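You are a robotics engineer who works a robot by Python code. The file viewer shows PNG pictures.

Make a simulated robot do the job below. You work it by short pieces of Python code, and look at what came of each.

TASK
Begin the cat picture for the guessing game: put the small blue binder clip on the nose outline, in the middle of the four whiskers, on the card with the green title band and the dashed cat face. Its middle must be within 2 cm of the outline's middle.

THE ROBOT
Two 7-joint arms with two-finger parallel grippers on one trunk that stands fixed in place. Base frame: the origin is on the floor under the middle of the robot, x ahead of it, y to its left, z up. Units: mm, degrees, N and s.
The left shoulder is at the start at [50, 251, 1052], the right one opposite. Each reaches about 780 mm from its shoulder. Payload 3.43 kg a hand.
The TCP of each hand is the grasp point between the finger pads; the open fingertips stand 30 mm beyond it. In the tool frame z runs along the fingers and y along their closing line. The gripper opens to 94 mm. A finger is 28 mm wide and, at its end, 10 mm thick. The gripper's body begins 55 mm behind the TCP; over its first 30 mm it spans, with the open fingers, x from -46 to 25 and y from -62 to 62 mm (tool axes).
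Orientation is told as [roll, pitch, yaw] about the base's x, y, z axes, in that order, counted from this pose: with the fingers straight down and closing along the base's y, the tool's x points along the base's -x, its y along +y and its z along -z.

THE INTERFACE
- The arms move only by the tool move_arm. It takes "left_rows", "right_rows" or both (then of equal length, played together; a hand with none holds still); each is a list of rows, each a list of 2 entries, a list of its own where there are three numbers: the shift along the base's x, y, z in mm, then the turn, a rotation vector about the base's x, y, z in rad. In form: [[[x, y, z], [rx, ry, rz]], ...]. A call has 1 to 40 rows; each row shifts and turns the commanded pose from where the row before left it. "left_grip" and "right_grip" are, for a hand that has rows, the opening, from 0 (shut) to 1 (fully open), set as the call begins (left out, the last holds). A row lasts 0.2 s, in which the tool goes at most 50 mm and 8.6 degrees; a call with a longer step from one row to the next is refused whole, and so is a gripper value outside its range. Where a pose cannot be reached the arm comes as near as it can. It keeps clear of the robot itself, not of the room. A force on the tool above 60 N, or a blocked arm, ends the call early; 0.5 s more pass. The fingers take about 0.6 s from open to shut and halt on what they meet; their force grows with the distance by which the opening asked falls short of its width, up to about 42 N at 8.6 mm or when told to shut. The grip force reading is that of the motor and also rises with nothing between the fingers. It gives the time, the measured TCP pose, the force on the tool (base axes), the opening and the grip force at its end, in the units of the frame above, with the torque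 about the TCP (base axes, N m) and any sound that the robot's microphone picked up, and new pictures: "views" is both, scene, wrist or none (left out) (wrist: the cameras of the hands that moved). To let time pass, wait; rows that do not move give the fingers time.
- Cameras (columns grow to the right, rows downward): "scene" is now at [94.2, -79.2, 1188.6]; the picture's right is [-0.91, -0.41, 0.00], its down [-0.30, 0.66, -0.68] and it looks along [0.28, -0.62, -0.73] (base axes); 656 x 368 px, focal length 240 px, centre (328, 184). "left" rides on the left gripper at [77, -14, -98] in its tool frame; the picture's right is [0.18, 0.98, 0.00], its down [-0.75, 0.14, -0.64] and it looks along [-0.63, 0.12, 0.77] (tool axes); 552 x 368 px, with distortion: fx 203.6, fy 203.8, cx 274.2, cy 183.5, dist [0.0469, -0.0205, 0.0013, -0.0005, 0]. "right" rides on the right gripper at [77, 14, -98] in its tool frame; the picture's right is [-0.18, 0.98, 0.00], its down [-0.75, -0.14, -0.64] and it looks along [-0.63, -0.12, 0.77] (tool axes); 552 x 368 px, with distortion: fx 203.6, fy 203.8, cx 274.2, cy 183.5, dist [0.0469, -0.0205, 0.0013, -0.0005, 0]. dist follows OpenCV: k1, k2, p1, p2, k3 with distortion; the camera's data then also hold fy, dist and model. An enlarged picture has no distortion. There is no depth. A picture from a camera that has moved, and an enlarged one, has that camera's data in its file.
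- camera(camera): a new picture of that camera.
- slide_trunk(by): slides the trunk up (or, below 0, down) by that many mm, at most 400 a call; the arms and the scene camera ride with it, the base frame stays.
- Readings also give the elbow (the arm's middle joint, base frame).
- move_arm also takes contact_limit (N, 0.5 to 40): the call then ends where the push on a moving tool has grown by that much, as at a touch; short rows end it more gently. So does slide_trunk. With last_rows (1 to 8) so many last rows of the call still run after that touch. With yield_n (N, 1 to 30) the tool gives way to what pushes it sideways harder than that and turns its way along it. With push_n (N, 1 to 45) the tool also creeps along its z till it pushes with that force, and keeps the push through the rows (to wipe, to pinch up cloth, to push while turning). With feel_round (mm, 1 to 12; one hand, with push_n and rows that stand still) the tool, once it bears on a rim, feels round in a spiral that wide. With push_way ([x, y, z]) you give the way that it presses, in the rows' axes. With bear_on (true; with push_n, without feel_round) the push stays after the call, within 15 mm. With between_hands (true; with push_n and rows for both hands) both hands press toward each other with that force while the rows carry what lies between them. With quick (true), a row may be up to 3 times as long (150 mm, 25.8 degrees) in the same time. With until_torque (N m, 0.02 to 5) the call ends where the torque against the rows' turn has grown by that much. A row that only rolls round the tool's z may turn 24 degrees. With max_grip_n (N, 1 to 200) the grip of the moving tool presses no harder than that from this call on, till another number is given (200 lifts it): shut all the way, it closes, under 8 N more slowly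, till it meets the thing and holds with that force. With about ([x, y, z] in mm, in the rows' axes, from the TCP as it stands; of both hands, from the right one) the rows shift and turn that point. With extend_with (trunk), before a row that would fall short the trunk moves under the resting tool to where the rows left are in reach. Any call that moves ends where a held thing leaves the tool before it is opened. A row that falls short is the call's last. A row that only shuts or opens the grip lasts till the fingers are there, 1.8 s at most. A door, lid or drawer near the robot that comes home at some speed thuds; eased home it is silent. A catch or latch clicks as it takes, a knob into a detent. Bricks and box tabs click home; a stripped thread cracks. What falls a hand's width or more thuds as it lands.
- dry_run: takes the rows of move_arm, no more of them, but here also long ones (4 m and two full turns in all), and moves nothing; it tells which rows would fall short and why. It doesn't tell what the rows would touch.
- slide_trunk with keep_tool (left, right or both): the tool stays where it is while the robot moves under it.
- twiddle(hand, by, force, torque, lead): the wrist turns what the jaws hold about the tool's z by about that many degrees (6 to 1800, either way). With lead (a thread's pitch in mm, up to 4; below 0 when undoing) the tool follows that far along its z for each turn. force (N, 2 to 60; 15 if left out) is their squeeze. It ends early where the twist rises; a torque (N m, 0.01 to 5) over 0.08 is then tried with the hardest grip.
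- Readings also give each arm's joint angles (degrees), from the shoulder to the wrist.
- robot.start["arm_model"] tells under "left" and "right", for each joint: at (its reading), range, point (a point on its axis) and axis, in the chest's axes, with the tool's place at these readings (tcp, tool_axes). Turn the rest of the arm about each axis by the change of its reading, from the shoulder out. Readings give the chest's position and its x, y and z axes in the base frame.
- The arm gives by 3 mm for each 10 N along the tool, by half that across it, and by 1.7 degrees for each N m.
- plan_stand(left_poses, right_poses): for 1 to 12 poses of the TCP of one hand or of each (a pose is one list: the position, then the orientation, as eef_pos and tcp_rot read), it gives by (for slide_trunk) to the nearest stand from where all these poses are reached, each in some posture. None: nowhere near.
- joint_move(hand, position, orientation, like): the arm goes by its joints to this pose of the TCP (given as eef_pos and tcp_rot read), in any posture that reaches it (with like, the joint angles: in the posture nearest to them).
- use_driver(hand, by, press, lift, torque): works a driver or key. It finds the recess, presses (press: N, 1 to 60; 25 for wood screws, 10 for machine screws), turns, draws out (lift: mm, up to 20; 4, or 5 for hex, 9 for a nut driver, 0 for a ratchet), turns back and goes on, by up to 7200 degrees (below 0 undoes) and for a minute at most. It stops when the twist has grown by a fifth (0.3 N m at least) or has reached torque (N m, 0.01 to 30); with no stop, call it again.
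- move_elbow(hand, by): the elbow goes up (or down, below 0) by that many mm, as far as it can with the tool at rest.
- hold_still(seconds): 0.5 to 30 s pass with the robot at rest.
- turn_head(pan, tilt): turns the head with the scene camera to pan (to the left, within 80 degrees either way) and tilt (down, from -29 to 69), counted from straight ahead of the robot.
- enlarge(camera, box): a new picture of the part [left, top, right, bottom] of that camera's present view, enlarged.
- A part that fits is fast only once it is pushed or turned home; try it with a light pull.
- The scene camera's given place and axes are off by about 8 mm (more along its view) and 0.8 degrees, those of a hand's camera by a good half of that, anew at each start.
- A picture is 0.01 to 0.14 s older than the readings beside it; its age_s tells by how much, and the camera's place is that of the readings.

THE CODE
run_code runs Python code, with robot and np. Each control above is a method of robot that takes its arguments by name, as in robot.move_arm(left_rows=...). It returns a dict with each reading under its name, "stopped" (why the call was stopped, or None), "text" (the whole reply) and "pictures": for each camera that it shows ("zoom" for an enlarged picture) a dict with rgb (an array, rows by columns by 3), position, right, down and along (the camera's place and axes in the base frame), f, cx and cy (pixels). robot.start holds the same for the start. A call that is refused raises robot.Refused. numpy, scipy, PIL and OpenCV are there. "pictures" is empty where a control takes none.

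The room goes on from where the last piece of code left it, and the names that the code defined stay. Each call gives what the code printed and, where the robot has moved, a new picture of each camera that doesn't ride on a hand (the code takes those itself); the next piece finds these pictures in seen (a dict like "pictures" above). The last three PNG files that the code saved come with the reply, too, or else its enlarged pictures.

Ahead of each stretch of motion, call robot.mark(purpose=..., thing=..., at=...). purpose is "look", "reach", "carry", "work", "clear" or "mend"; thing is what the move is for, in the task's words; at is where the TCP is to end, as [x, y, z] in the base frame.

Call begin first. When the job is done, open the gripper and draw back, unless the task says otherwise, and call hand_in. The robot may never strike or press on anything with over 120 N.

Request:
begin()

```text
The code runs in /workdir/runs/start0.
time: 0.0
left_eef_pos: [402.4, -34.9, 1035.0]
left_tcp_rot: [0.0, -0.1, 0.1]
left_contact_force: [0.1, -0.4, 0.6]
left_ft_torque: [0.0, 0.01, 0.01]
left_finger_gap: 94.0
left_finger_force: 0.2
left_joint angles: [106.2, 0.1, -76.6, 76.2, 103.2, -106.5, 79.9]
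left_elbow: [335.2, 234.4, 1139.8]
right_eef_pos: [303.9, -391.7, 967.7]
right_tcp_rot: [0.0, 0.0, -0.1]
right_contact_force: [-0.3, -0.7, 0.7]
right_ft_torque: [-0.01, -0.02, 0.0]
right_finger_gap: 94.1
right_finger_force: 0.1
right_joint angles: [44.1, 82.3, -17.6, 124.1, -79.0, 115.2, -139.4]
right_elbow: [97.5, -547.1, 1032.0]
trunk travel left (down, up): [-267.0, 164.0]
chest position: [0.8, 0.2, 1051.3]
chest axes: [[1.0, 0.0002, 0.0], [-0.0002, 1.0, 0.0], [0.0, 0.0, 1.0]]
head pan, tilt: [-65.7, 46.8]
at 0 s; pictures: scene
```

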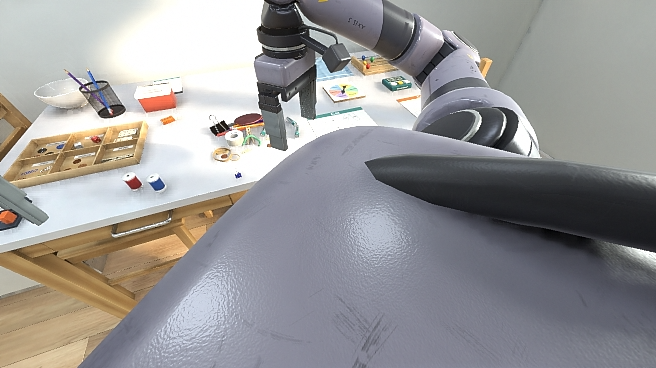

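```python
from PIL import Image
import json
def save(p,name,scale=1):
    im=Image.fromarray(np.asarray(p['rgb']).astype('uint8'))
    if scale!=1: im=im.resize((int(im.width*scale),int(im.height*scale)),Image.LANCZOS)
    im.save(name)
print(robot.start.keys())
print(robot.start['arm_model'])
S0=robot.camera(camera='scene')['pictures']['scene']
R0=robot.camera(camera='right')['pictures']['right']
L0=robot.camera(camera='left')['pictures']['left']
for p in (S0,R0,L0): print({k:v for k,v in p.items() if k!='rgb'})
save(S0,'s.png',2);save(R0,'r.png',2);save(L0,'l.png',2)
```

```text
dict_keys(['stopped', 'text', 'time', 'left_eef_pos', 'left_tcp_rot', 'left_contact_force', 'left_ft_torque', 'left_finger_gap', 'left_finger_force', 'left_joint angles', 'left_elbow', 'right_eef_pos', 'right_tcp_rot', 'right_contact_force', 'right_ft_torque', 'right_finger_gap', 'right_finger_force', 'right_joint angles', 'right_elbow', 'trunk travel left (down, up)', 'chest position', 'chest axes', 'head pan, tilt', 'pictures', 'arm_model'])
{'left': {'at': [106.24, 0.14, -76.61, 76.15, 103.15, -106.47, 79.88], 'range': [[-66.0, 170.0], [-23.0, 147.0], [-147.0, 147.0], [2.0, 144.0], [-164.0, 164.0], [-115.0, 115.0], [-172.0, 172.0]], 'point': [[50.0, 186.7, 0.0], [50.0, 251.1, 0.0], [135.7, 251.4, 25.0], [334.5, 232.4, 87.7], [369.0, 150.1, 118.2], [402.1, -34.7, 173.7], [402.1, -34.8, 118.7]], 'axis': [[0.0, -1.0, 0.0], [-0.2797, 0.0, 0.9601], [-0.9601, -0.0024, -0.2797], [0.2726, -0.2316, -0.9338], [-0.1691, 0.944, -0.2835], [-0.9843, -0.1763, 0.0], [0.0, 0.0, 1.0]], 'slides': [False, False, False, False, False, False, False], 'tcp': [402.1, -34.8, -16.3], 'tool_axes': [[-1.0, -0.0007, 0.0], [-0.0007, 1.0, 0.0], [0.0, 0.0, -1.0]]}, 'right': {'at': [44.08, 82.34, -17.56, 124.1, -79.04, 115.16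, -139.41], 'range': [[-66.0, 170.0], [-23.0, 147.0], [-147.0, 147.0], [2.0, 144.0], [-164.0, 164.0], [-115.0, 115.0], [-172.0, 172.0]], 'point': [[50.0, -186.7, 0.0], [50.0, -251.1, 0.0], [58.3, -339.6, -8.6], [95.5, -545.3, -19.5], [170.4, -507.0, 23.1], [305.0, -391.6, 106.3], [305.0, -391.6, 51.3]], 'axis': [[0.0, -1.0, 0.0], [-0.7183, 0.0, -0.6957], [0.0928, -0.9911, -0.0958], [-0.4406, -0.1271, 0.8887], [0.6873, 0.589, 0.425], [-0.6507, 0.7593, 0.0], [-0.0001, -0.0001, -1.0]], 'slides': [False, False, False, False, False, False, False], 'tcp': [304.9, -391.6, -83.7], 'tool_axes': [[-1.0, -0.0001, 0.0001], [-0.0001, 1.0, -0.0001], [-0.0001, -0.0001, -1.0]]}}
{'position': array([  94.2,  -79.2, 1188.6]), 'right': array([-0.9112, -0.4119,  0.    ]), 'down': array([-0.3003,  0.6643, -0.6844]), 'along': array([ 0.282 , -0.6237, -0.7291]), 'f': 240.3, 'cx': 328.0, 'cy': 184.0, 'age_s': 0.024}
{'position': array([ 228.1, -376.6, 1067.1]), 'right': array([ 1.845e-01,  9.829e-01, -7.000e-04]), 'down': array([ 0.7542, -0.1411,  0.6413]), 'along': array([ 0.6302, -0.1188, -0.7673]), 'f': 203.6, 'cx': 274.2, 'cy': 183.5, 'fy': 203.8, 'dist': array([ 0.0469, -0.0205,  0.0013, -0.0005,  0.    ]), 'model': 'radial', 'age_s': 0.045}
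{'position': array([ 326.6,  -49.1, 1132.5]), 'right': array([-0.1842,  0.9828,  0.0014]), 'down': array([0.7544, 0.1404, 0.6413]), 'along': array([ 0.6301,  0.1191, -0.7673]), 'f': 203.6, 'cx': 274.2, 'cy': 183.5, 'fy': 203.8, 'dist': array([ 0.0469, -0.0205,  0.0013, -0.0005,  0.    ]), 'model': 'radial', 'age_s': 0.039}
at 0 s; pictures: s.png, r.png, l.png
```

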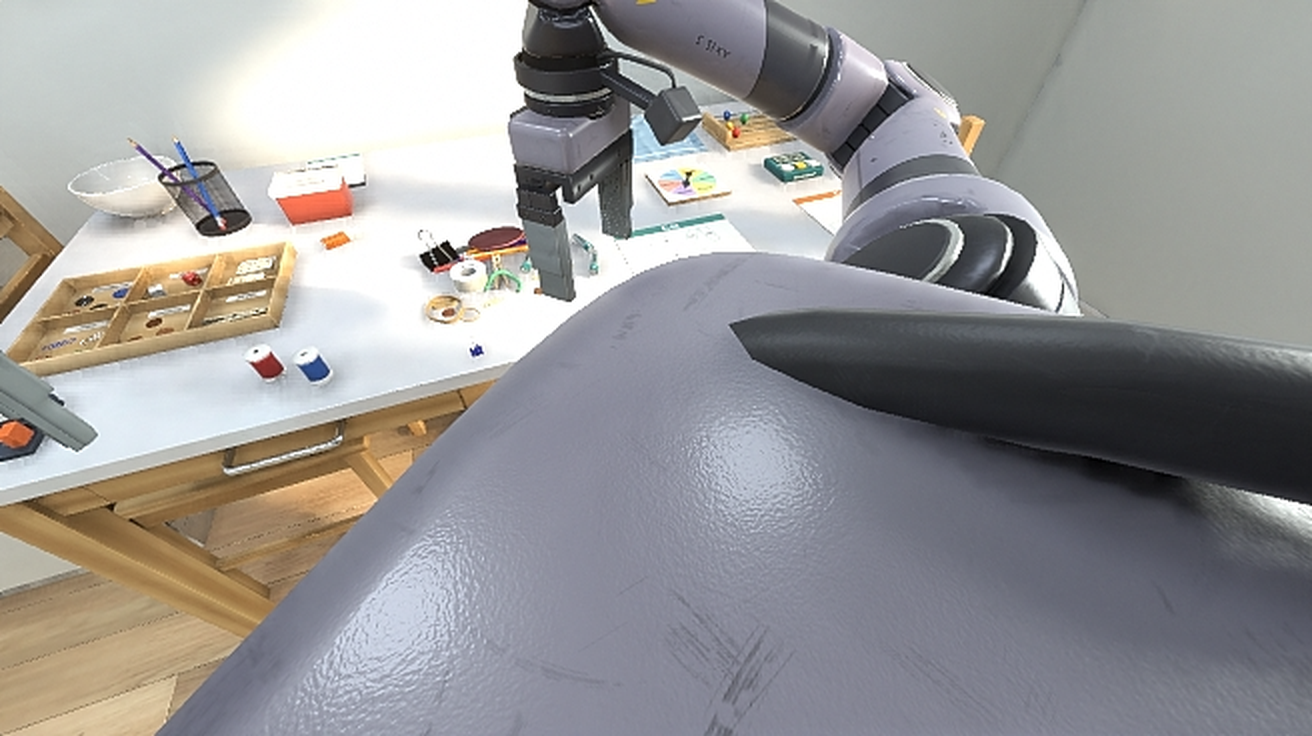

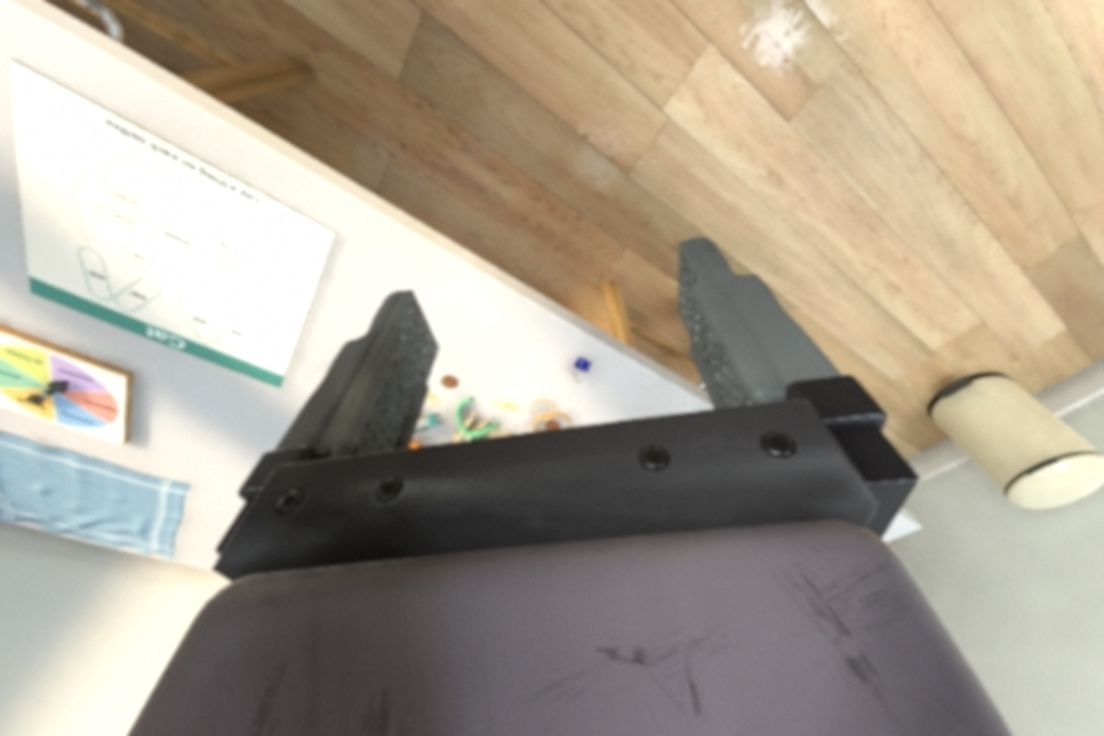

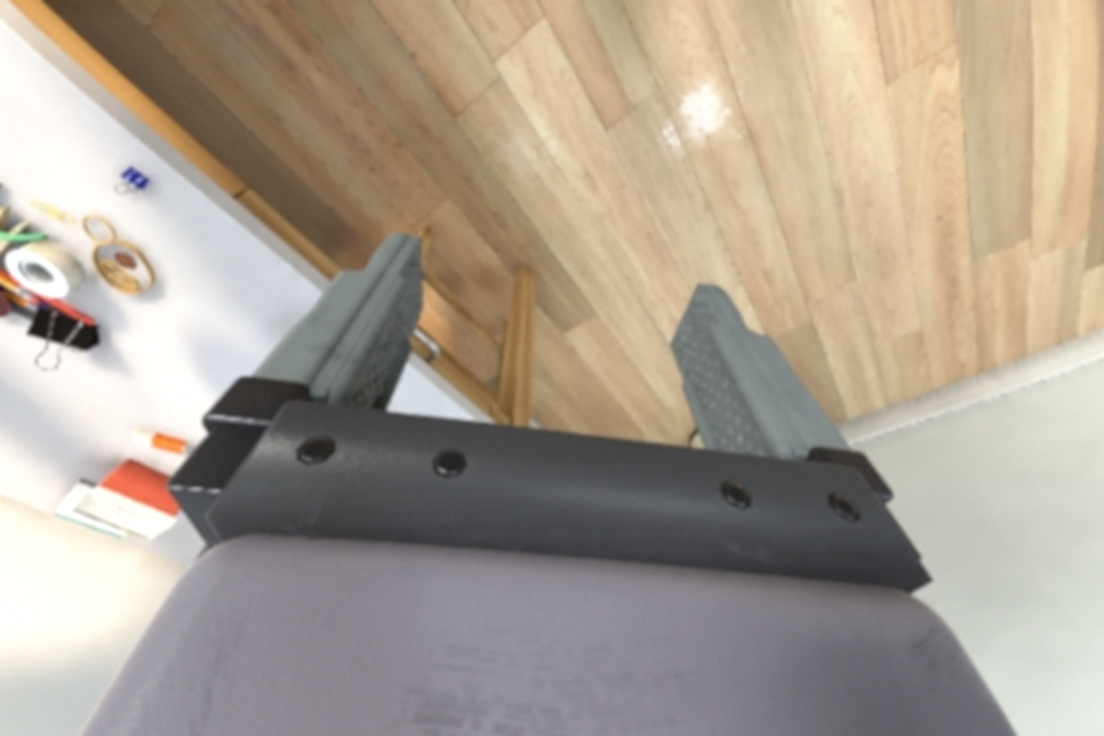

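```python
def zoom(cam,box,name):
    p=robot.enlarge(camera=cam,box=box)['pictures']['zoom']
    save(p,name); print(name,p['rgb'].shape,{k:v for k,v in p.items() if k!='rgb'})
    return p
Zs=zoom('scene',[213,160,263,190],'a.png')
Zr=zoom('right',[261,162,321,202],'b.png')
Zl=zoom('left',[37,70,97,110],'c.png')
```

```text
a.png (368, 656, 3) {'position': array([  94.2,  -79.2, 1188.6]), 'right': array([-0.9112, -0.4119,  0.    ]), 'down': array([-0.3003,  0.6643, -0.6844]), 'along': array([ 0.282 , -0.6237, -0.7291]), 'f': 2947.5, 'cx': 1432.0, 'cy': 294.4, 'age_s': 0.024}
b.png (372, 552, 3) {'position': array([ 228.1, -376.6, 1067.1]), 'right': array([ 1.845e-01,  9.829e-01, -7.000e-04]), 'down': array([ 0.7542, -0.1411,  0.6413]), 'along': array([ 0.6302, -0.1188, -0.7673]), 'f': 1874.2, 'cx': 121.6, 'cy': 200.2, 'age_s': 0.045}
c.png (372, 552, 3) {'position': array([ 326.6,  -49.1, 1132.5]), 'right': array([-0.1842,  0.9828,  0.0014]), 'down': array([0.7544, 0.1404, 0.6413]), 'along': array([ 0.6301,  0.1191, -0.7673]), 'f': 1898.5, 'cx': 2161.8, 'cy': 1039.9, 'age_s': 0.039}
at 0 s; pictures: a.png, b.png, c.png
```

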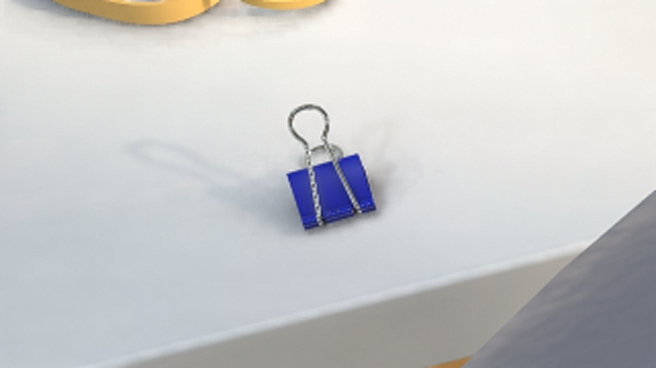

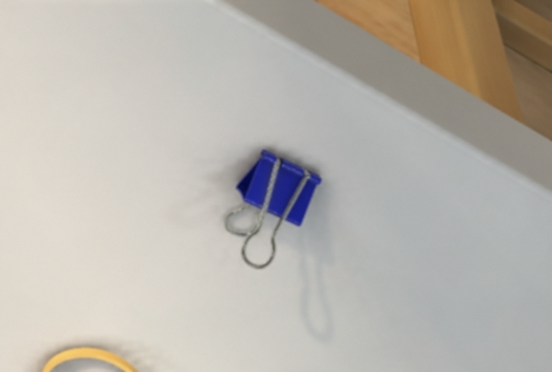

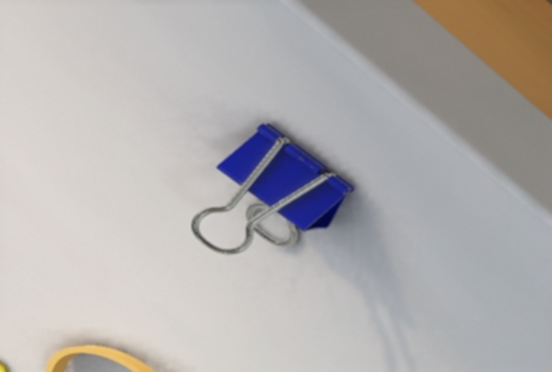

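```python
Zc=zoom('right',[0,20,190,200],'a.png')
Zc2=zoom('scene',[295,90,425,150],'b.png')
Zc3=zoom('scene',[195,100,315,190],'c.png')
```

```text
a.png (372, 552, 3) {'position': array([ 228.1, -376.6, 1067.1]), 'right': array([ 1.845e-01,  9.829e-01, -7.000e-04]), 'down': array([ 0.7542, -0.1411,  0.6413]), 'along': array([ 0.6302, -0.1188, -0.7673]), 'f': 415.4, 'cx': 598.6, 'cy': 339.0, 'age_s': 0.045}
b.png (368, 656, 3) {'position': array([  94.2,  -79.2, 1188.6]), 'right': array([-0.9112, -0.4119,  0.    ]), 'down': array([-0.3003,  0.6643, -0.6844]), 'along': array([ 0.282 , -0.6237, -0.7291]), 'f': 1212.5, 'cx': 166.5, 'cy': 507.0, 'age_s': 0.024}
c.png (368, 656, 3) {'position': array([  94.2,  -79.2, 1188.6]), 'right': array([-0.9112, -0.4119,  0.    ]), 'down': array([-0.3003,  0.6643, -0.6844]), 'along': array([ 0.282 , -0.6237, -0.7291]), 'f': 982.5, 'cx': 626.5, 'cy': 343.5, 'age_s': 0.024}
at 0 s; pictures: a.png, b.png, c.png
```

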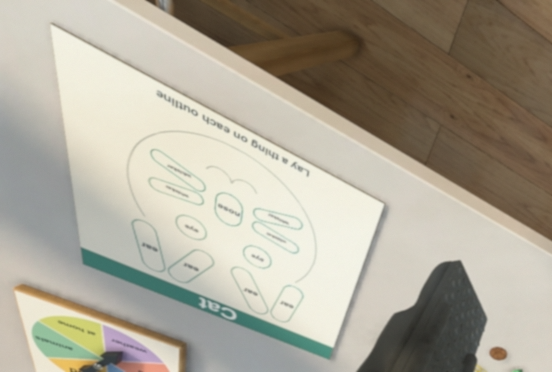

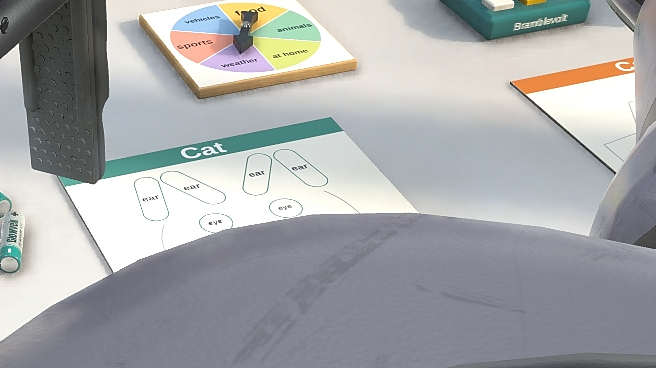

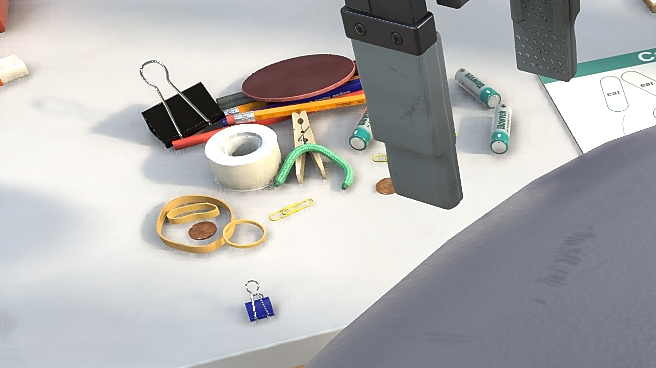

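```python
import cv2
def ray(p,u,v):
    if 'dist' in p and p.get('dist') is not None:
        K=np.array([[p['f'],0,p['cx']],[0,p['fy'],p['cy']],[0,0,1.]])
        x,y=cv2.undistortPoints(np.array([[[u,v]]],float),K,np.array(p['dist']))[0,0]
    else: x=(u-p['cx'])/p['f']; y=(v-p['cy'])/p['f']
    d=np.array(p['along'])+x*np.array(p['right'])+y*np.array(p['down'])
    return np.array(p['position'],float),d/np.linalg.norm(d)
def tri(*obs):
    A=np.zeros((3,3));b=np.zeros(3);rs=[ray(p,*uv) for p,uv in obs]
    for o,d in rs:
        M=np.eye(3)-np.outer(d,d);A+=M;b+=M@o
    X=np.linalg.solve(A,b)
    return X.round(1),[round(float(np.linalg.norm(np.cross(X-o,d))),1) for o,d in rs]
def onz(p,uv,z):
    o,d=ray(p,*uv);return (o+d*(z-o[2])/d[2]).round(1)
def proj(p,X):
    d=np.array(X,float)-p['position'];z=d@p['along'];x=d@p['right']/z;y=d@p['down']/z
    if 'dist' in p:
        K=np.array([[p['f'],0,p['cx']],[0,p['fy'],p['cy']],[0,0,1.]])
        return cv2.projectPoints(np.array([[x,y,1.]]),np.zeros(3),np.zeros(3),K,np.array(p['dist']))[0][0,0]
    return np.array([p['cx']+p['f']*x,p['cy']+p['f']*y])
feat={'mA':((305,227),(321,180),(353,188)),'mB':((375,207),(264,152),(263,125)),'bA':((287,173),(301,226),(304,231)),'bB':((358,153),(244,201),(217,167)),'tip':((306,104),(255,267),(207,246))}
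for k,(a,b,c) in feat.items():
    print(k,tri((Zs,a),(Zr,b),(Zl,c)),tri((Zr,b),(Zl,c)))
print('card TR',tri((Zc,(83,264)),(Zc2,(331,117))))
print('eyeR',tri((Zc,(191,228)),(Zc2,(286,208))))
print('eyeL',tri((Zc,(257,257)),(Zc2,(216,222))))
print('coin',tri((Zc,(498,353)),(Zc3,(388,186))))
Zn=zoom('right',[50,75,140,140],'a.png')
Zo=zoom('scene',[380,70,460,130],'b.png')
Zt=zoom('scene',[0,100,170,200],'c.png')
```

```text
mA (array([ 502.1, -383.2,  734.3]), [3.3, 1.8, 2.0]) (array([ 503.5, -381.8,  733.8]), [0.6, 0.6])
mB (array([ 492.3, -394.9,  734.1]), [2.9, 1.5, 1.6]) (array([ 493.5, -393.7,  733.9]), [0.2, 0.2])
bA (array([ 508.9, -389.2,  742.2]), [3.3, 1.5, 2.0]) (array([ 510.3, -388. ,  741.5]), [0.2, 0.2])
bB (array([ 499.2, -400.9,  741.8]), [3.2, 1.6, 1.9]) (array([ 500.6, -399.7,  741.3]), [0.4, 0.4])
tip (array([ 510.7, -400.9,  751.7]), [3.9, 1.8, 2.3]) (array([ 512.4, -399.4,  751. ]), [0.2, 0.2])
card TR (array([ 331.5, -901.5,  717.4]), [3.2, 3.2])
eyeR (array([ 315.5, -757.9,  727.4]), [3.1, 3.1])
eyeL (array([ 347.1, -709.9,  737.6]), [3.0, 3.0])
coin (array([ 493.1, -534. ,  742.1]), [1.1, 1.1])
a.png (372, 552, 3) {'position': array([ 228.1, -376.6, 1067.1]), 'right': array([ 1.845e-01,  9.829e-01, -7.000e-04]), 'down': array([ 0.7542, -0.1411,  0.6413]), 'along': array([ 0.6302, -0.1188, -0.7673]), 'f': 1191.2, 'cx': 1299.4, 'cy': 621.7, 'age_s': 0.045}
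b.png (368, 656, 3) {'position': array([  94.2,  -79.2, 1188.6]), 'right': array([-0.9112, -0.4119,  0.    ]), 'down': array([-0.3003,  0.6643, -0.6844]), 'along': array([ 0.282 , -0.6237, -0.7291]), 'f': 1473.7, 'cx': -236.3, 'cy': 699.2, 'age_s': 0.024}
c.png (368, 656, 3) {'position': array([  94.2,  -79.2, 1188.6]), 'right': array([-0.9112, -0.4119,  0.    ]), 'down': array([-0.3003,  0.6643, -0.6844]), 'along': array([ 0.282 , -0.6237, -0.7291]), 'f': 884.2, 'cx': 1207.0, 'cy': 309.1, 'age_s': 0.024}
at 0 s; pictures: a.png, b.png, c.png
```

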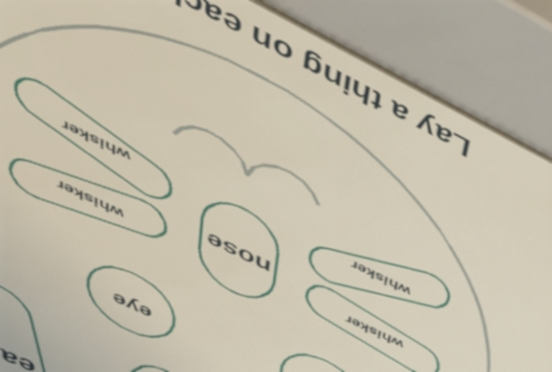

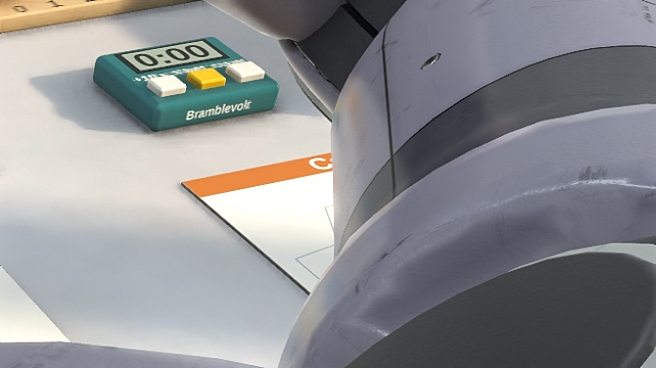

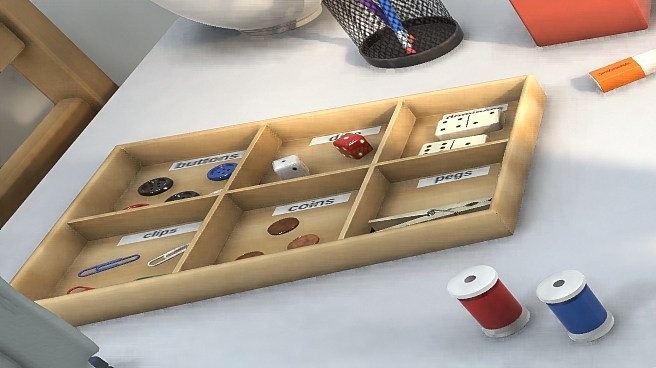

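```python
for z in (728,732,736):
    print(z,'nose',onz(Zn,(239,250),z),onz(Zc,(229,209),z))
z=732
cs=[onz(Zc,uv,z) for uv in ((51,24),(385,204),(331,359),(83,264))]
print(cs,[np.linalg.norm(cs[i]-cs[(i+1)%4]) for i in range(4)],[np.degrees(np.arctan2(*(cs[(i+1)%4]-cs[i])[[1,0]])) for i in range(4)])
print('nose outline',[onz(Zn,uv,z) for uv in ((222,203),(256,297),(199,240),(278,258))])
print('bands',onz(Zc3,(245,235),z),onz(Zc3,(195,245),z),'paperclip',onz(Zc3,(292,210),z))
def rows(shift,rot,n,ease=True):
    t=np.linspace(0,1,n+1)
    s=(3*t**2-2*t**3) if ease else t
    return [[(np.array(shift,float)*d).tolist(),(np.array(rot,float)*d).tolist()] for d in np.diff(s)]
p0=np.array(robot.start['right_eef_pos'])
A=np.array([501.5,-391,815])
r=robot.dry_run(right_rows=[[list(A-p0),[0,0,np.radians(-40)]],[[0,0,-52],[0,0,0]],[[0,0,70],[0,0,0]],[[-190,-320,0],[0,0,0]],[[0,0,-70],[0,0,0]]])
print(r['text'])
```

```text
728 nose [ 309.  -709.7  728. ] [ 308.7 -709.3  728. ]
732 nose [ 308.  -705.8  732. ] [ 307.8 -705.4  732. ]
736 nose [ 307.1 -701.9  736. ] [ 306.8 -701.5  736. ]
[array([ 178.6, -726.4,  732. ]), array([ 327.8, -575.3,  732. ]), array([ 477.5, -722.1,  732. ]), array([ 328.8, -875.4,  732. ])] [np.float64(212.34841652341092), np.float64(209.66718865859775), np.float64(213.5710186331469), np.float64(211.56805051803073)] [np.float64(45.36250592238238), np.float64(-44.43962069990901), np.float64(-134.1273503114864), np.float64(135.22979467500912)]
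nose outline [array([ 295.1, -700.3,  732. ]), array([ 321.7, -711.6,  732. ]), array([ 303.3, -714.9,  732. ]), array([ 312.3, -696.4,  732. ])]
bands [ 561.6 -454.5  732. ] [ 586.6 -431.4  732. ] paperclip [ 548.6 -491.   732. ]
every row is in reach
at 0 s; pictures: scene
```

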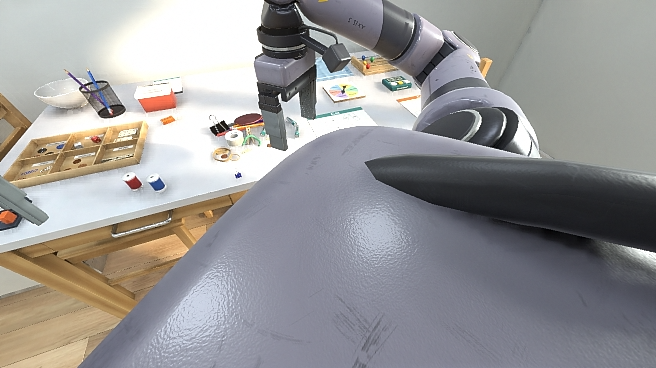

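```python
A=np.array([501.5,-391,805])
robot.mark(purpose='reach',thing='small blue binder clip',at=[501.5,-391,764])
r=robot.move_arm(right_rows=rows(A-p0,[0,0,np.radians(-40)],10),right_grip=0.45,views='wrist')
print(r['text'])
R1=r['pictures']['right'];save(R1,'r.png',2)
uv=proj(R1,[501.5,-391,737]);print(uv)
Z1=zoom('right',[int(uv[0]-60),int(uv[1]-40),int(uv[0]+60),int(uv[1]+40)],'a.png')
```

```text
time: 2.4
left_eef_pos: [402.5, -34.9, 1035.0]
left_tcp_rot: [0.0, -0.1, 0.1]
left_contact_force: [0.9, 0.3, -0.2]
left_ft_torque: [0.01, -0.04, -0.03]
left_finger_gap: 94.0
left_finger_force: 0.1
left_joint angles: [106.2, 0.2, -76.7, 76.3, 103.1, -106.4, 79.9]
left_elbow: [334.6, 232.5, 1140.8]
right_eef_pos: [501.7, -390.9, 805.5]
right_tcp_rot: [-0.1, 0.2, -40.0]
right_contact_force: [0.7, 0.5, -1.3]
right_ft_torque: [-0.04, 0.0, -0.02]
right_finger_gap: 42.1
right_finger_force: 0.2
right_joint angles: [58.0, 50.5, -50.3, 79.2, -112.2, 99.5, -120.1]
right_elbow: [227.2, -472.4, 957.5]
right joints allow a turn about the tool's z of: [300.0, -50.0]
trunk travel left (down, up): [-267.0, 164.0]
chest position: [0.1, 0.1, 1052.2]
chest axes: [[1.0, 0.0, -0.0001], [0.0, 1.0, 0.0], [0.0001, 0.0, 1.0]]
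head pan, tilt: [-65.7, 46.8]
[273.38330482 128.88229284]
a.png (372, 552, 3) {'position': array([ 453.3, -330.2,  904.8]), 'right': array([ 0.7726,  0.6349, -0.0039]), 'down': array([ 0.4899, -0.5922,  0.6399]), 'along': array([ 0.4039, -0.4962, -0.7685]), 'f': 940.5, 'cx': 281.2, 'cy': 440.4, 'age_s': 0.047}
at 2 s; pictures: scene, r.png, a.png
```

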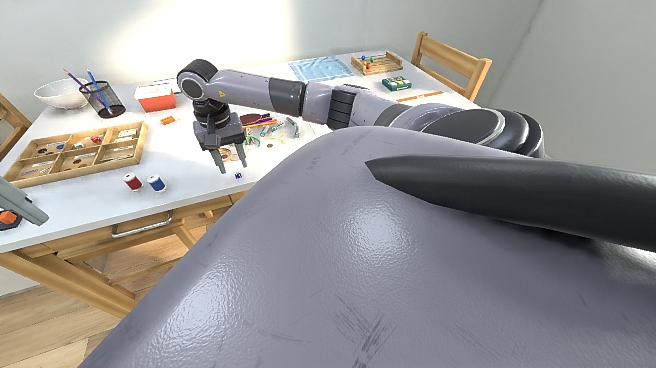

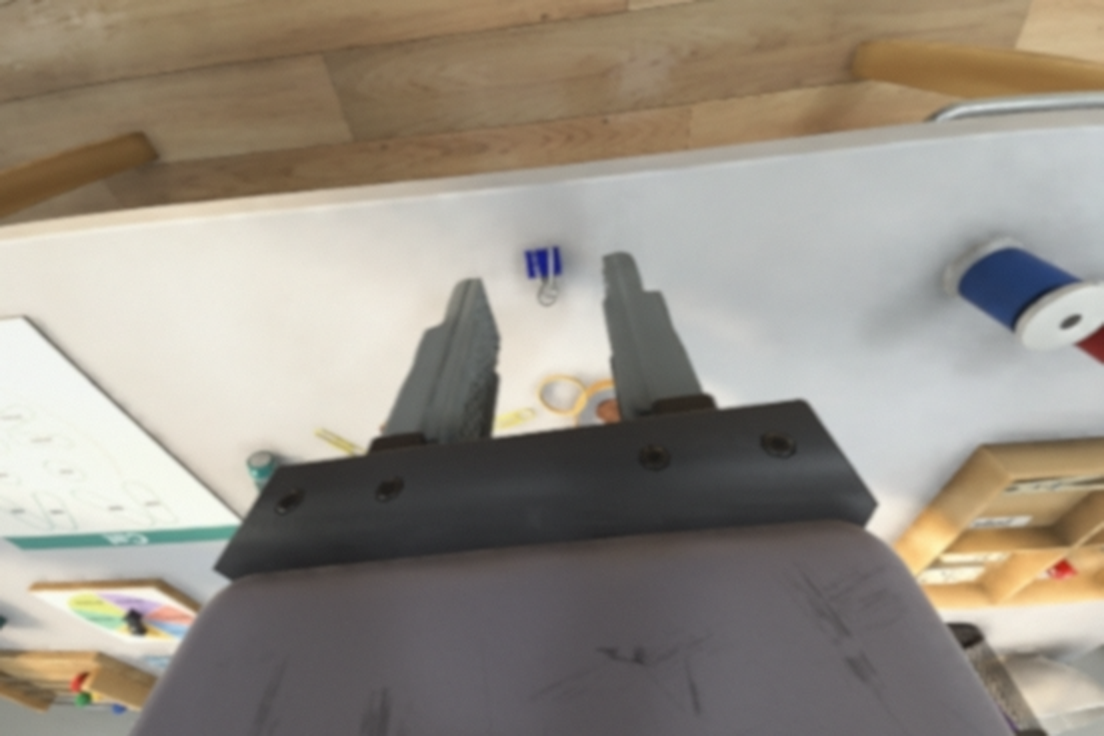

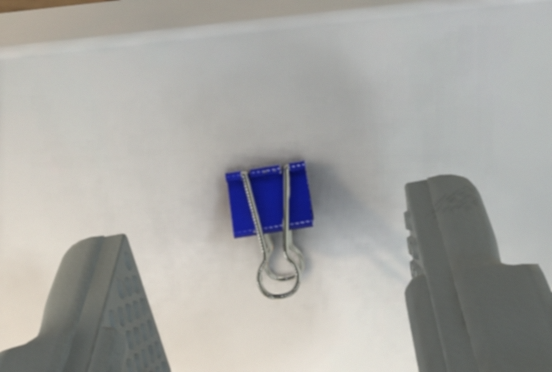

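```python
f1={'mA':(304,164),'mB':(226,175),'bA':(313,226),'bB':(235,238),'tip':(280,297)}
for k,(a,b,c) in feat.items():
    print(k,tri((Zr,b),(Z1,f1[k])),tri((Zl,c),(Z1,f1[k])),tri((Zr,b),(Zl,c),(Z1,f1[k])))
from scipy.spatial.transform import Rotation as Rot
def toolR(rpy): return Rot.from_euler('xyz',rpy,degrees=True).as_matrix()@np.diag([-1,1,-1])
T=np.array(r['right_eef_pos']);Rm=toolR(r['right_tcp_rot'])
for y in (-21,21):
    for x in (-14,-7,0,7,14):
        print(x,y,proj(Z1,T+Rm@np.array([x,y,30])).round(0))
Zs1=zoom('scene',[200,140,270,185],'a.png')
Zl1=zoom('left',[0,50,130,140],'b.png')
Zc1=zoom('right',[0,150,150,290],'c.png')
```

```text
mA (array([ 501.3, -382.7,  738.3]), [0.9, 0.9]) (array([ 505.5, -387.2,  726.8]), [0.4, 0.4]) (array([ 503.3, -382.9,  734. ]), [1.1, 1.4, 2.0])
mB (array([ 491.8, -394.3,  737. ]), [0.8, 0.8]) (array([ 494.6, -397.7,  729.3]), [0.6, 0.6]) (array([ 493.1, -394.5,  734.3]), [0.7, 0.9, 1.5])
bA (array([ 508.3, -388.6,  745.2]), [0.9, 0.9]) (array([ 512.6, -393.1,  735.3]), [0.3, 0.3]) (array([ 510.2, -388.9,  741.8]), [0.9, 1.0, 1.8])
bB (array([ 498.9, -400.2,  744.7]), [0.8, 0.8]) (array([ 502.5, -405. ,  735.1]), [0.4, 0.4]) (array([ 500.3, -400.4,  741.7]), [0.7, 1.1, 1.6])
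tip (array([ 509.4, -399.7,  755.4]), [0.7, 0.7]) (array([ 514.9, -405.7,  743.9]), [0.6, 0.6]) (array([ 511.7, -400.1,  751.7]), [0.8, 1.3, 1.9])
-14 -21 [171. 384.]
-7 -21 [160. 350.]
0 -21 [149. 315.]
7 -21 [136. 277.]
14 -21 [123. 238.]
-14 21 [417. 346.]
-7 21 [413. 311.]
0 21 [409. 273.]
7 21 [405. 233.]
14 21 [400. 190.]
a.png (368, 656, 3) {'position': array([  94.3,  -79.3, 1189.3]), 'right': array([-9.113e-01, -4.118e-01,  1.000e-04]), 'down': array([-0.3003,  0.6644, -0.6844]), 'along': array([ 0.2817, -0.6237, -0.7291]), 'f': 1965.0, 'cx': 1088.5, 'cy': 359.8, 'age_s': 0.026}
b.png (372, 552, 3) {'position': array([ 326.7,  -49.1, 1132.5]), 'right': array([-0.1842,  0.9828,  0.0014]), 'down': array([0.7543, 0.1404, 0.6414]), 'along': array([ 0.6302,  0.1192, -0.7672]), 'f': 832.0, 'cx': 1121.9, 'cy': 546.1, 'age_s': 0.041}
c.png (372, 552, 3) {'position': array([ 453.3, -330.2,  904.8]), 'right': array([ 0.7726,  0.6349, -0.0039]), 'down': array([ 0.4899, -0.5922,  0.6399]), 'along': array([ 0.4039, -0.4962, -0.7685]), 'f': 550.2, 'cx': 792.8, 'cy': 89.8, 'age_s': 0.047}
at 2 s; pictures: a.png, b.png, c.png
```

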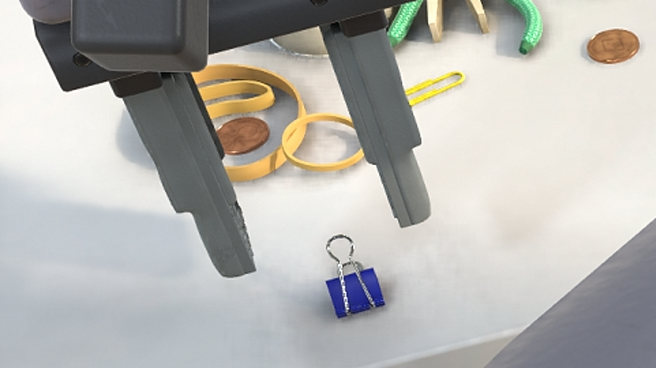

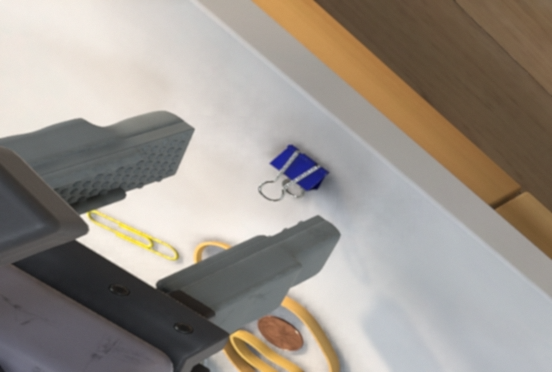

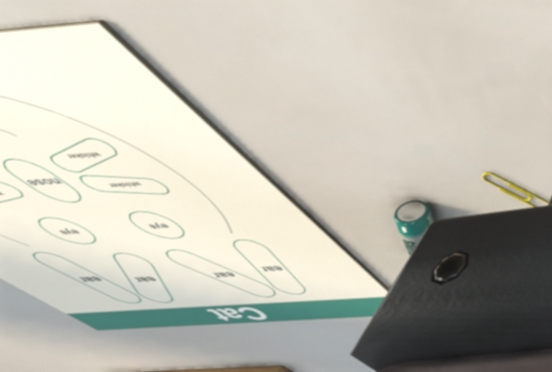

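```python
from scipy.optimize import least_squares
obs=[]
for k,(a,b,c) in feat.items():
    obs+=[(k,'s',Zs,a),(k,'r',Zr,b),(k,'l',Zl,c),(k,'r',Z1,f1[k])]
obs+=[('cc','r',Zc,(385,204)),('cc','r',Zc1,(102,21)),('nose','r',Zn,(239,250)),('nose','r',Zc1,(42,181)),
('eL','r',Zc,(257,257)),('eL','r',Zc1,(156,225)),('eL','s',Zc2,(216,222)),('eR','r',Zn,(131,302)),('eR','r',Zc1,(67,231)),('eR','s',Zc2,(286,208)),
('cTR','r',Zc,(83,264)),('cTR','s',Zc2,(331,117)),('cTR','r',Zc1,(97,330)),
('coin','r',Zc,(498,353)),('coin','s',Zs1,(613,45)),('coin2','s',Zs1,(241,134)),('coin2','l',Zl1,(280,333))]
fixed={'f1':T+Rm@np.array([14,-21,30]),'f2':T+Rm@np.array([14,21,30]),'f3':T+Rm@np.array([-14,-21,30])}
obs+=[('f1','r',Z1,(125,235)),('f2','r',Z1,(405,184)),('f1','l',Zl1,(194,129)),('f3','l',Zl1,(176,174)),('f2','l',Zl1,(319,215)),('f2','s',Zs1,(256,270)),('f1','s',Zs1,(400,227))]
def corr(p,c):
    M=np.array([p['right'],p['down'],p['along']]).T
    q=dict(p);q['position']=p['position']+M@c[:3];M2=M@Rot.from_rotvec(np.radians(c[3:])).as_matrix()
    q['right'],q['down'],q['along']=M2.T;return q
def BA(obs,fixed,plane=('cc','nose','eL','eR','cTR','coin','coin2')):
    names=sorted({o[0] for o in obs})
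    x0=[np.zeros(18)]+[fixed[n] if n in fixed else tri(*[(o[2],o[3]) for o in obs if o[0]==n])[0] for n in names]+[[733.]]
    x0=np.concatenate(x0)
    def un(x): return {k:x[6*i:6*i+6] for i,k in enumerate('srl')},{n:x[18+3*i:21+3*i] for i,n in enumerate(names)}
    def res(x):
        C,P=un(x);e=[]
        for n,c,p,uv in obs: e+=list((proj(corr(p,C[c]),P[n])-uv)/(1.5+p['f']/2000))
        for c,s in zip('srl',(1,.55,.55)): e+=list(C[c][:3]/(5*s))+list(C[c][3:]/(.5*s))
        for n in fixed: e+=list((P[n]-fixed[n])/0.8)
        for n in plane: e.append((P[n][2]-x[-1])/0.5)
        return np.array(e)
    s=least_squares(res,x0);sd=np.sqrt(np.diag(np.linalg.inv(s.jac.T@s.jac)))
    C,P=un(s.x);_,PS=un(sd)
    print('cost',s.cost,'plane',s.x[-1],sd[-1])
    for c in C: print(c,C[c].round(2))
    for n in P: print(n,P[n].round(1),PS[n].round(1))
    return C,P
C,P=BA(obs,fixed)
```

```text
cost 9.713290112858235 plane 739.822760847247 1.4228457807215598
s [-1.83 -2.7   0.37  0.02 -0.17 -0.06]
r [-0.18  0.94 -2.46 -0.14 -0.2   0.14]
l [-2.45  0.27 -1.42 -0.08 -0.29 -0.01]
bA [ 508.2 -389.7  747.5] [0.7 0.7 1.1]
bB [ 498.4 -401.1  747.3] [0.6 0.7 1.1]
cTR [ 325.5 -870.5  739.9] [1.6 2.  1.5]
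cc [ 326.5 -573.2  739.6] [1.2 1.2 1.4]
coin [ 499.7 -538.7  739.8] [1.4 1.4 1.5]
coin2 [ 590.9 -441.3  739.8] [1.5 1.6 1.5]
eL [ 348.8 -710.8  739.9] [1.3 1.5 1.5]
eR [ 313.5 -745.6  739.9] [1.3 1.2 1.5]
f1 [ 476.9 -398.6  775.8] [0.5 0.6 0.7]
f2 [ 504.7 -365.4  775.2] [0.5 0.6 0.7]
f3 [ 498.2 -416.   775.2] [0.6 0.7 0.7]
mA [ 501.5 -383.9  739.5] [0.6 0.7 1.1]
mB [ 491.3 -395.1  740. ] [0.6 0.7 1.1]
nose [ 305.6 -702.2  739.9] [1.3 1.  1.5]
tip [ 509.8 -401.   756.9] [0.7 0.7 1.1]
at 2 s; pictures: none, as the robot has not moved
```

```python
G=np.array([500.5,-393,769.0])
r=robot.move_arm(right_rows=rows(G-A,[0,0,np.radians(-1.2)],8,ease=False),contact_limit=4,views='wrist')
def show(r):
    print('stopped',r['stopped'])
    for k in ('time','right_eef_pos','right_tcp_rot','right_contact_force','right_finger_gap','right_finger_force','right_elbow','right_joint angles'): print(k,r[k])
    print([l for l in r['text'].split('\n') if not l.startswith(('left','right_','chest','time','trunk','head'))])
show(r)
Z2=zoom('right',[213,105,333,185],'a.png')
Zl2=zoom('left',[27,60,117,120],'b.png')
Zs2=zoom('scene',[213,158,263,188],'c.png')
```

```text
stopped None
time 4.3
right_eef_pos [501.5, -391.1, 770.5]
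right_tcp_rot [0.0, -0.1, -41.0]
right_contact_force [0.3, 0.4, 3.9]
right_finger_gap 42.1
right_finger_force 0.0
right_elbow [223.6, -468.9, 945.3]
right_joint angles [54.7, 49.9, -51.4, 77.5, -113.6, 94.5, -120.0]
["right joints allow a turn about the tool's z of: [310.0, -50.0]"]
a.png (372, 552, 3) {'position': array([ 452.3, -331.3,  869.4]), 'right': array([0.7835, 0.6215, 0.    ]), 'down': array([ 0.4765, -0.6008,  0.6418]), 'along': array([ 0.3989, -0.5028, -0.7669]), 'f': 940.5, 'cx': 281.2, 'cy': 362.7, 'age_s': 0.032}
b.png (372, 552, 3) {'position': array([ 326.3,  -48.9, 1132.7]), 'right': array([-0.1842,  0.9828,  0.001 ]), 'down': array([0.7541, 0.1406, 0.6416]), 'along': array([ 0.6304,  0.119 , -0.7671]), 'f': 1258.4, 'cx': 1499.3, 'cy': 753.6, 'age_s': 0.026}
c.png (368, 656, 3) {'position': array([  93.9,  -79. , 1189.4]), 'right': array([-9.113e-01, -4.118e-01, -2.000e-04]), 'down': array([-0.3   ,  0.6642, -0.6847]), 'along': array([ 0.2821, -0.6239, -0.7288]), 'f': 2947.5, 'cx': 1432.0, 'cy': 318.9, 'age_s': 0.045}
at 4 s; pictures: scene, a.png, b.png, c.png
```

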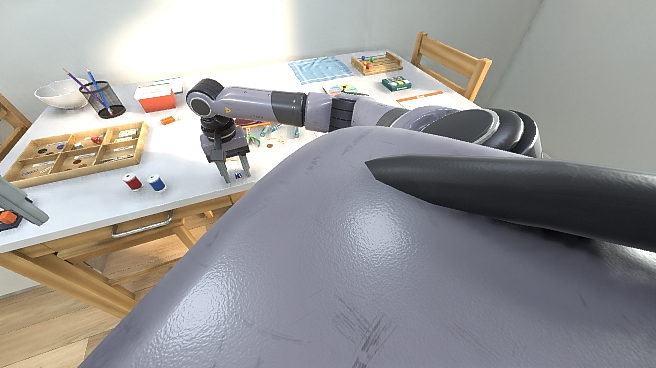

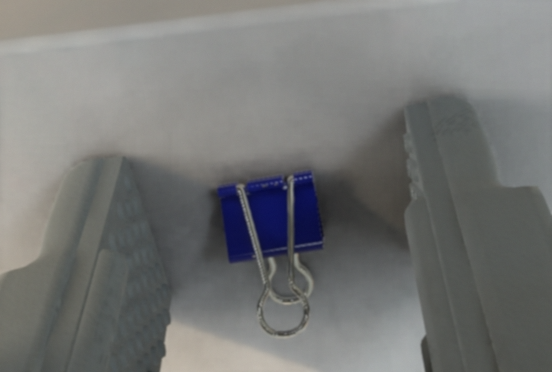

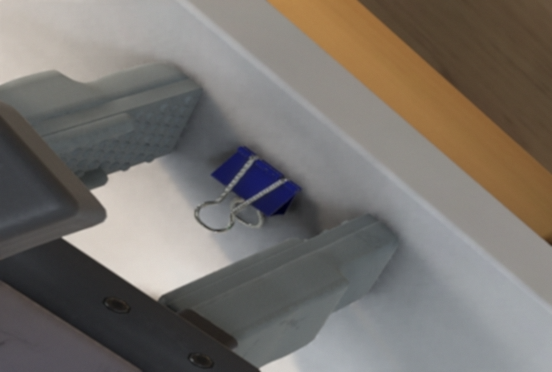

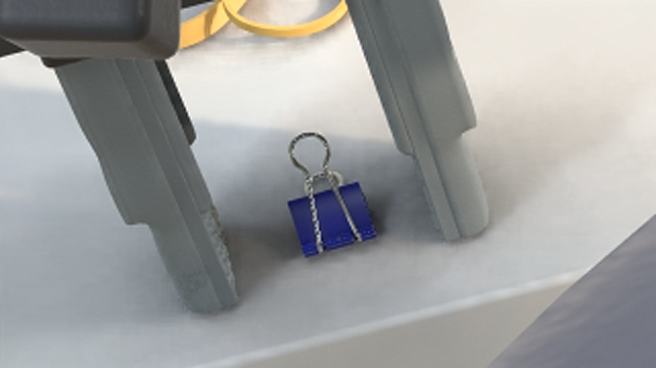

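```python
Z=[[0,0,0],[0,0,0]]
r=robot.move_arm(right_rows=[[[0,0,2.2],[0,0,0]]]+[Z]*5,right_grip=0,max_grip_n=15)
show(r)
Z3=zoom('right',[213,105,333,185],'a.png')
Zs3=zoom('scene',[213,158,263,188],'c.png')
```

```text
stopped None
time 6.0
right_eef_pos [501.1, -392.6, 770.6]
right_tcp_rot [0.0, -0.1, -41.0]
right_contact_force [0.6, 1.1, -0.3]
right_finger_gap 23.8
right_finger_force 0.0
right_elbow [224.4, -469.0, 944.6]
right_joint angles [54.8, 50.0, -51.4, 77.4, -113.5, 94.6, -120.1]
["right joints allow a turn about the tool's z of: [310.0, -50.0]"]
a.png (372, 552, 3) {'position': array([ 452.7, -331.3,  870.3]), 'right': array([0.7825, 0.6226, 0.0009]), 'down': array([ 0.4766, -0.5999,  0.6426]), 'along': array([ 0.4006, -0.5024, -0.7662]), 'f': 940.5, 'cx': 281.2, 'cy': 362.7, 'age_s': 0.044}
c.png (368, 656, 3) {'position': array([  94.2,  -79.3, 1189.3]), 'right': array([-0.9113, -0.4118,  0.    ]), 'down': array([-0.3002,  0.6644, -0.6844]), 'along': array([ 0.2818, -0.6237, -0.7291]), 'f': 2947.5, 'cx': 1432.0, 'cy': 318.9, 'age_s': 0.02}
at 6 s; pictures: scene, a.png, c.png
```

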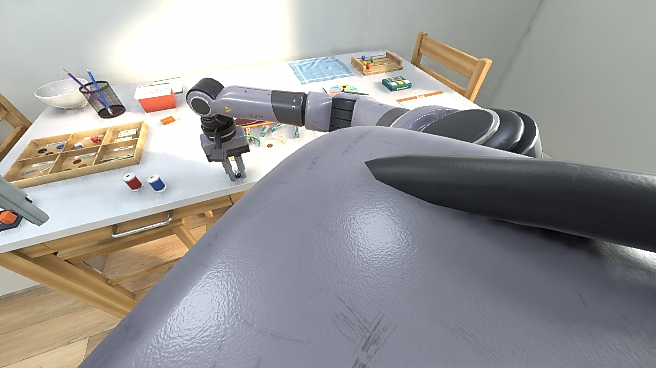

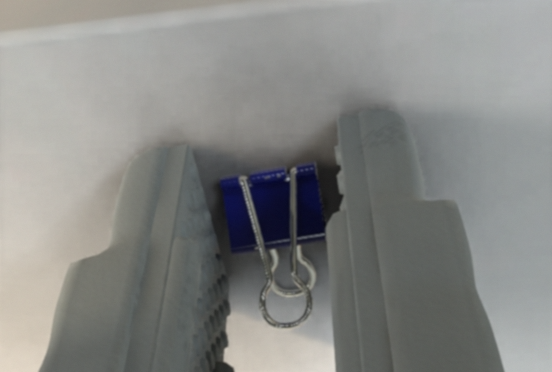

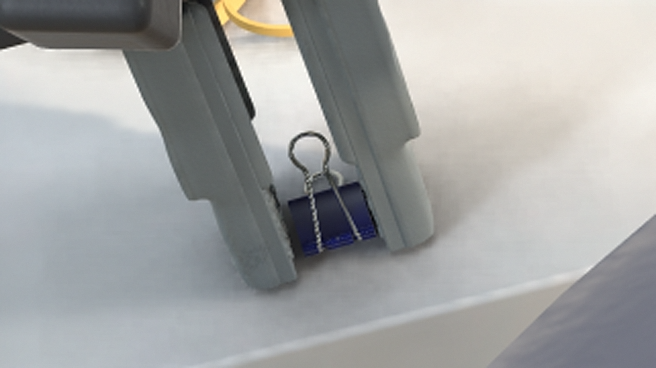

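```python
r=robot.hold_still(seconds=0.6)
show(r)
Z3=zoom('right',[213,105,333,185],'a.png')
```

```text
stopped None
time 7.1
right_eef_pos [501.1, -392.7, 770.6]
right_tcp_rot [0.0, -0.1, -41.0]
right_contact_force [0.4, -0.8, 0.3]
right_finger_gap 14.5
right_finger_force 12.6
right_elbow [224.4, -469.0, 944.6]
right_joint angles [54.8, 50.0, -51.4, 77.4, -113.5, 94.6, -120.1]
[]
a.png (372, 552, 3) {'position': array([ 452.7, -331.3,  870.3]), 'right': array([0.7826, 0.6225, 0.0008]), 'down': array([ 0.4766, -0.5999,  0.6426]), 'along': array([ 0.4005, -0.5026, -0.7662]), 'f': 940.5, 'cx': 281.2, 'cy': 362.7, 'age_s': 0.018}
at 7 s; pictures: scene, a.png
```

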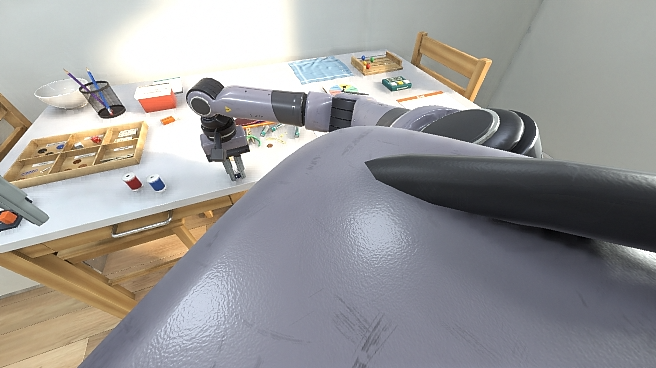

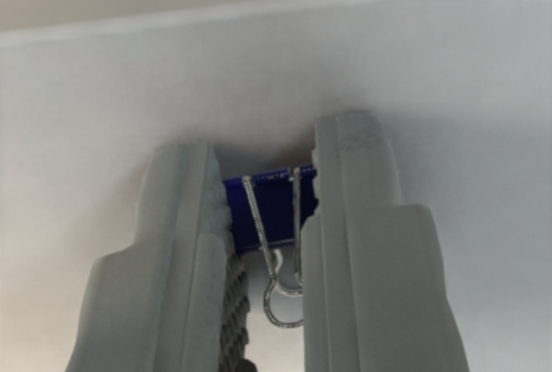

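```python
p=np.array(r['right_eef_pos']);B=np.array([302.7,-699.4,803])
n=15;t=np.linspace(0,1,n+1)
def sm(x): x=np.clip(x,0,1);return 3*x**2-2*x**3
sxy=sm((t-0.1)/0.9)
zz=p[2]+(830-p[2])*sm(t/0.35)+(B[2]-830)*sm((t-0.65)/0.35)
pts=np.c_[p[0]+(B[0]-p[0])*sxy,p[1]+(B[1]-p[1])*sxy,zz]
rw=[[d.tolist(),[0,0,float(np.radians(-3.5)*s)]] for d,s in zip(np.diff(pts,axis=0),np.diff(sxy))]
d=robot.dry_run(right_rows=rw)['text'];print(d)
if 'every row is in reach' in d:
    robot.mark(purpose='carry',thing='small blue binder clip',at=[302.7,-699.4,772.5])
    r=robot.move_arm(right_rows=rw,views='wrist');show(r)
    R4=r['pictures']['right'];save(R4,'r.png',2)
    Z4=zoom('right',[183,75,363,195],'a.png')
```

```text
every row is in reach
stopped None
time 10.5
right_eef_pos [303.2, -700.0, 804.9]
right_tcp_rot [0.0, 0.1, -44.6]
right_contact_force [-0.6, 0.5, -0.3]
right_finger_gap 14.5
right_finger_force 12.1
right_elbow [62.4, -551.3, 1055.3]
right_joint angles [35.9, 91.5, -50.4, 63.5, -82.3, 77.7, -163.9]
["right joints allow a turn about the tool's z of: [330.0, 0.0]"]
a.png (372, 552, 3) {'position': array([ 258.6, -635.6,  904.1]), 'right': array([8.197e-01, 5.728e-01, 3.000e-04]), 'down': array([ 0.4395, -0.6291,  0.6412]), 'along': array([ 0.3676, -0.5254, -0.7674]), 'f': 629.8, 'cx': 279.4, 'cy': 334.3, 'age_s': 0.048}
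at 10 s; pictures: scene, r.png, a.png
```

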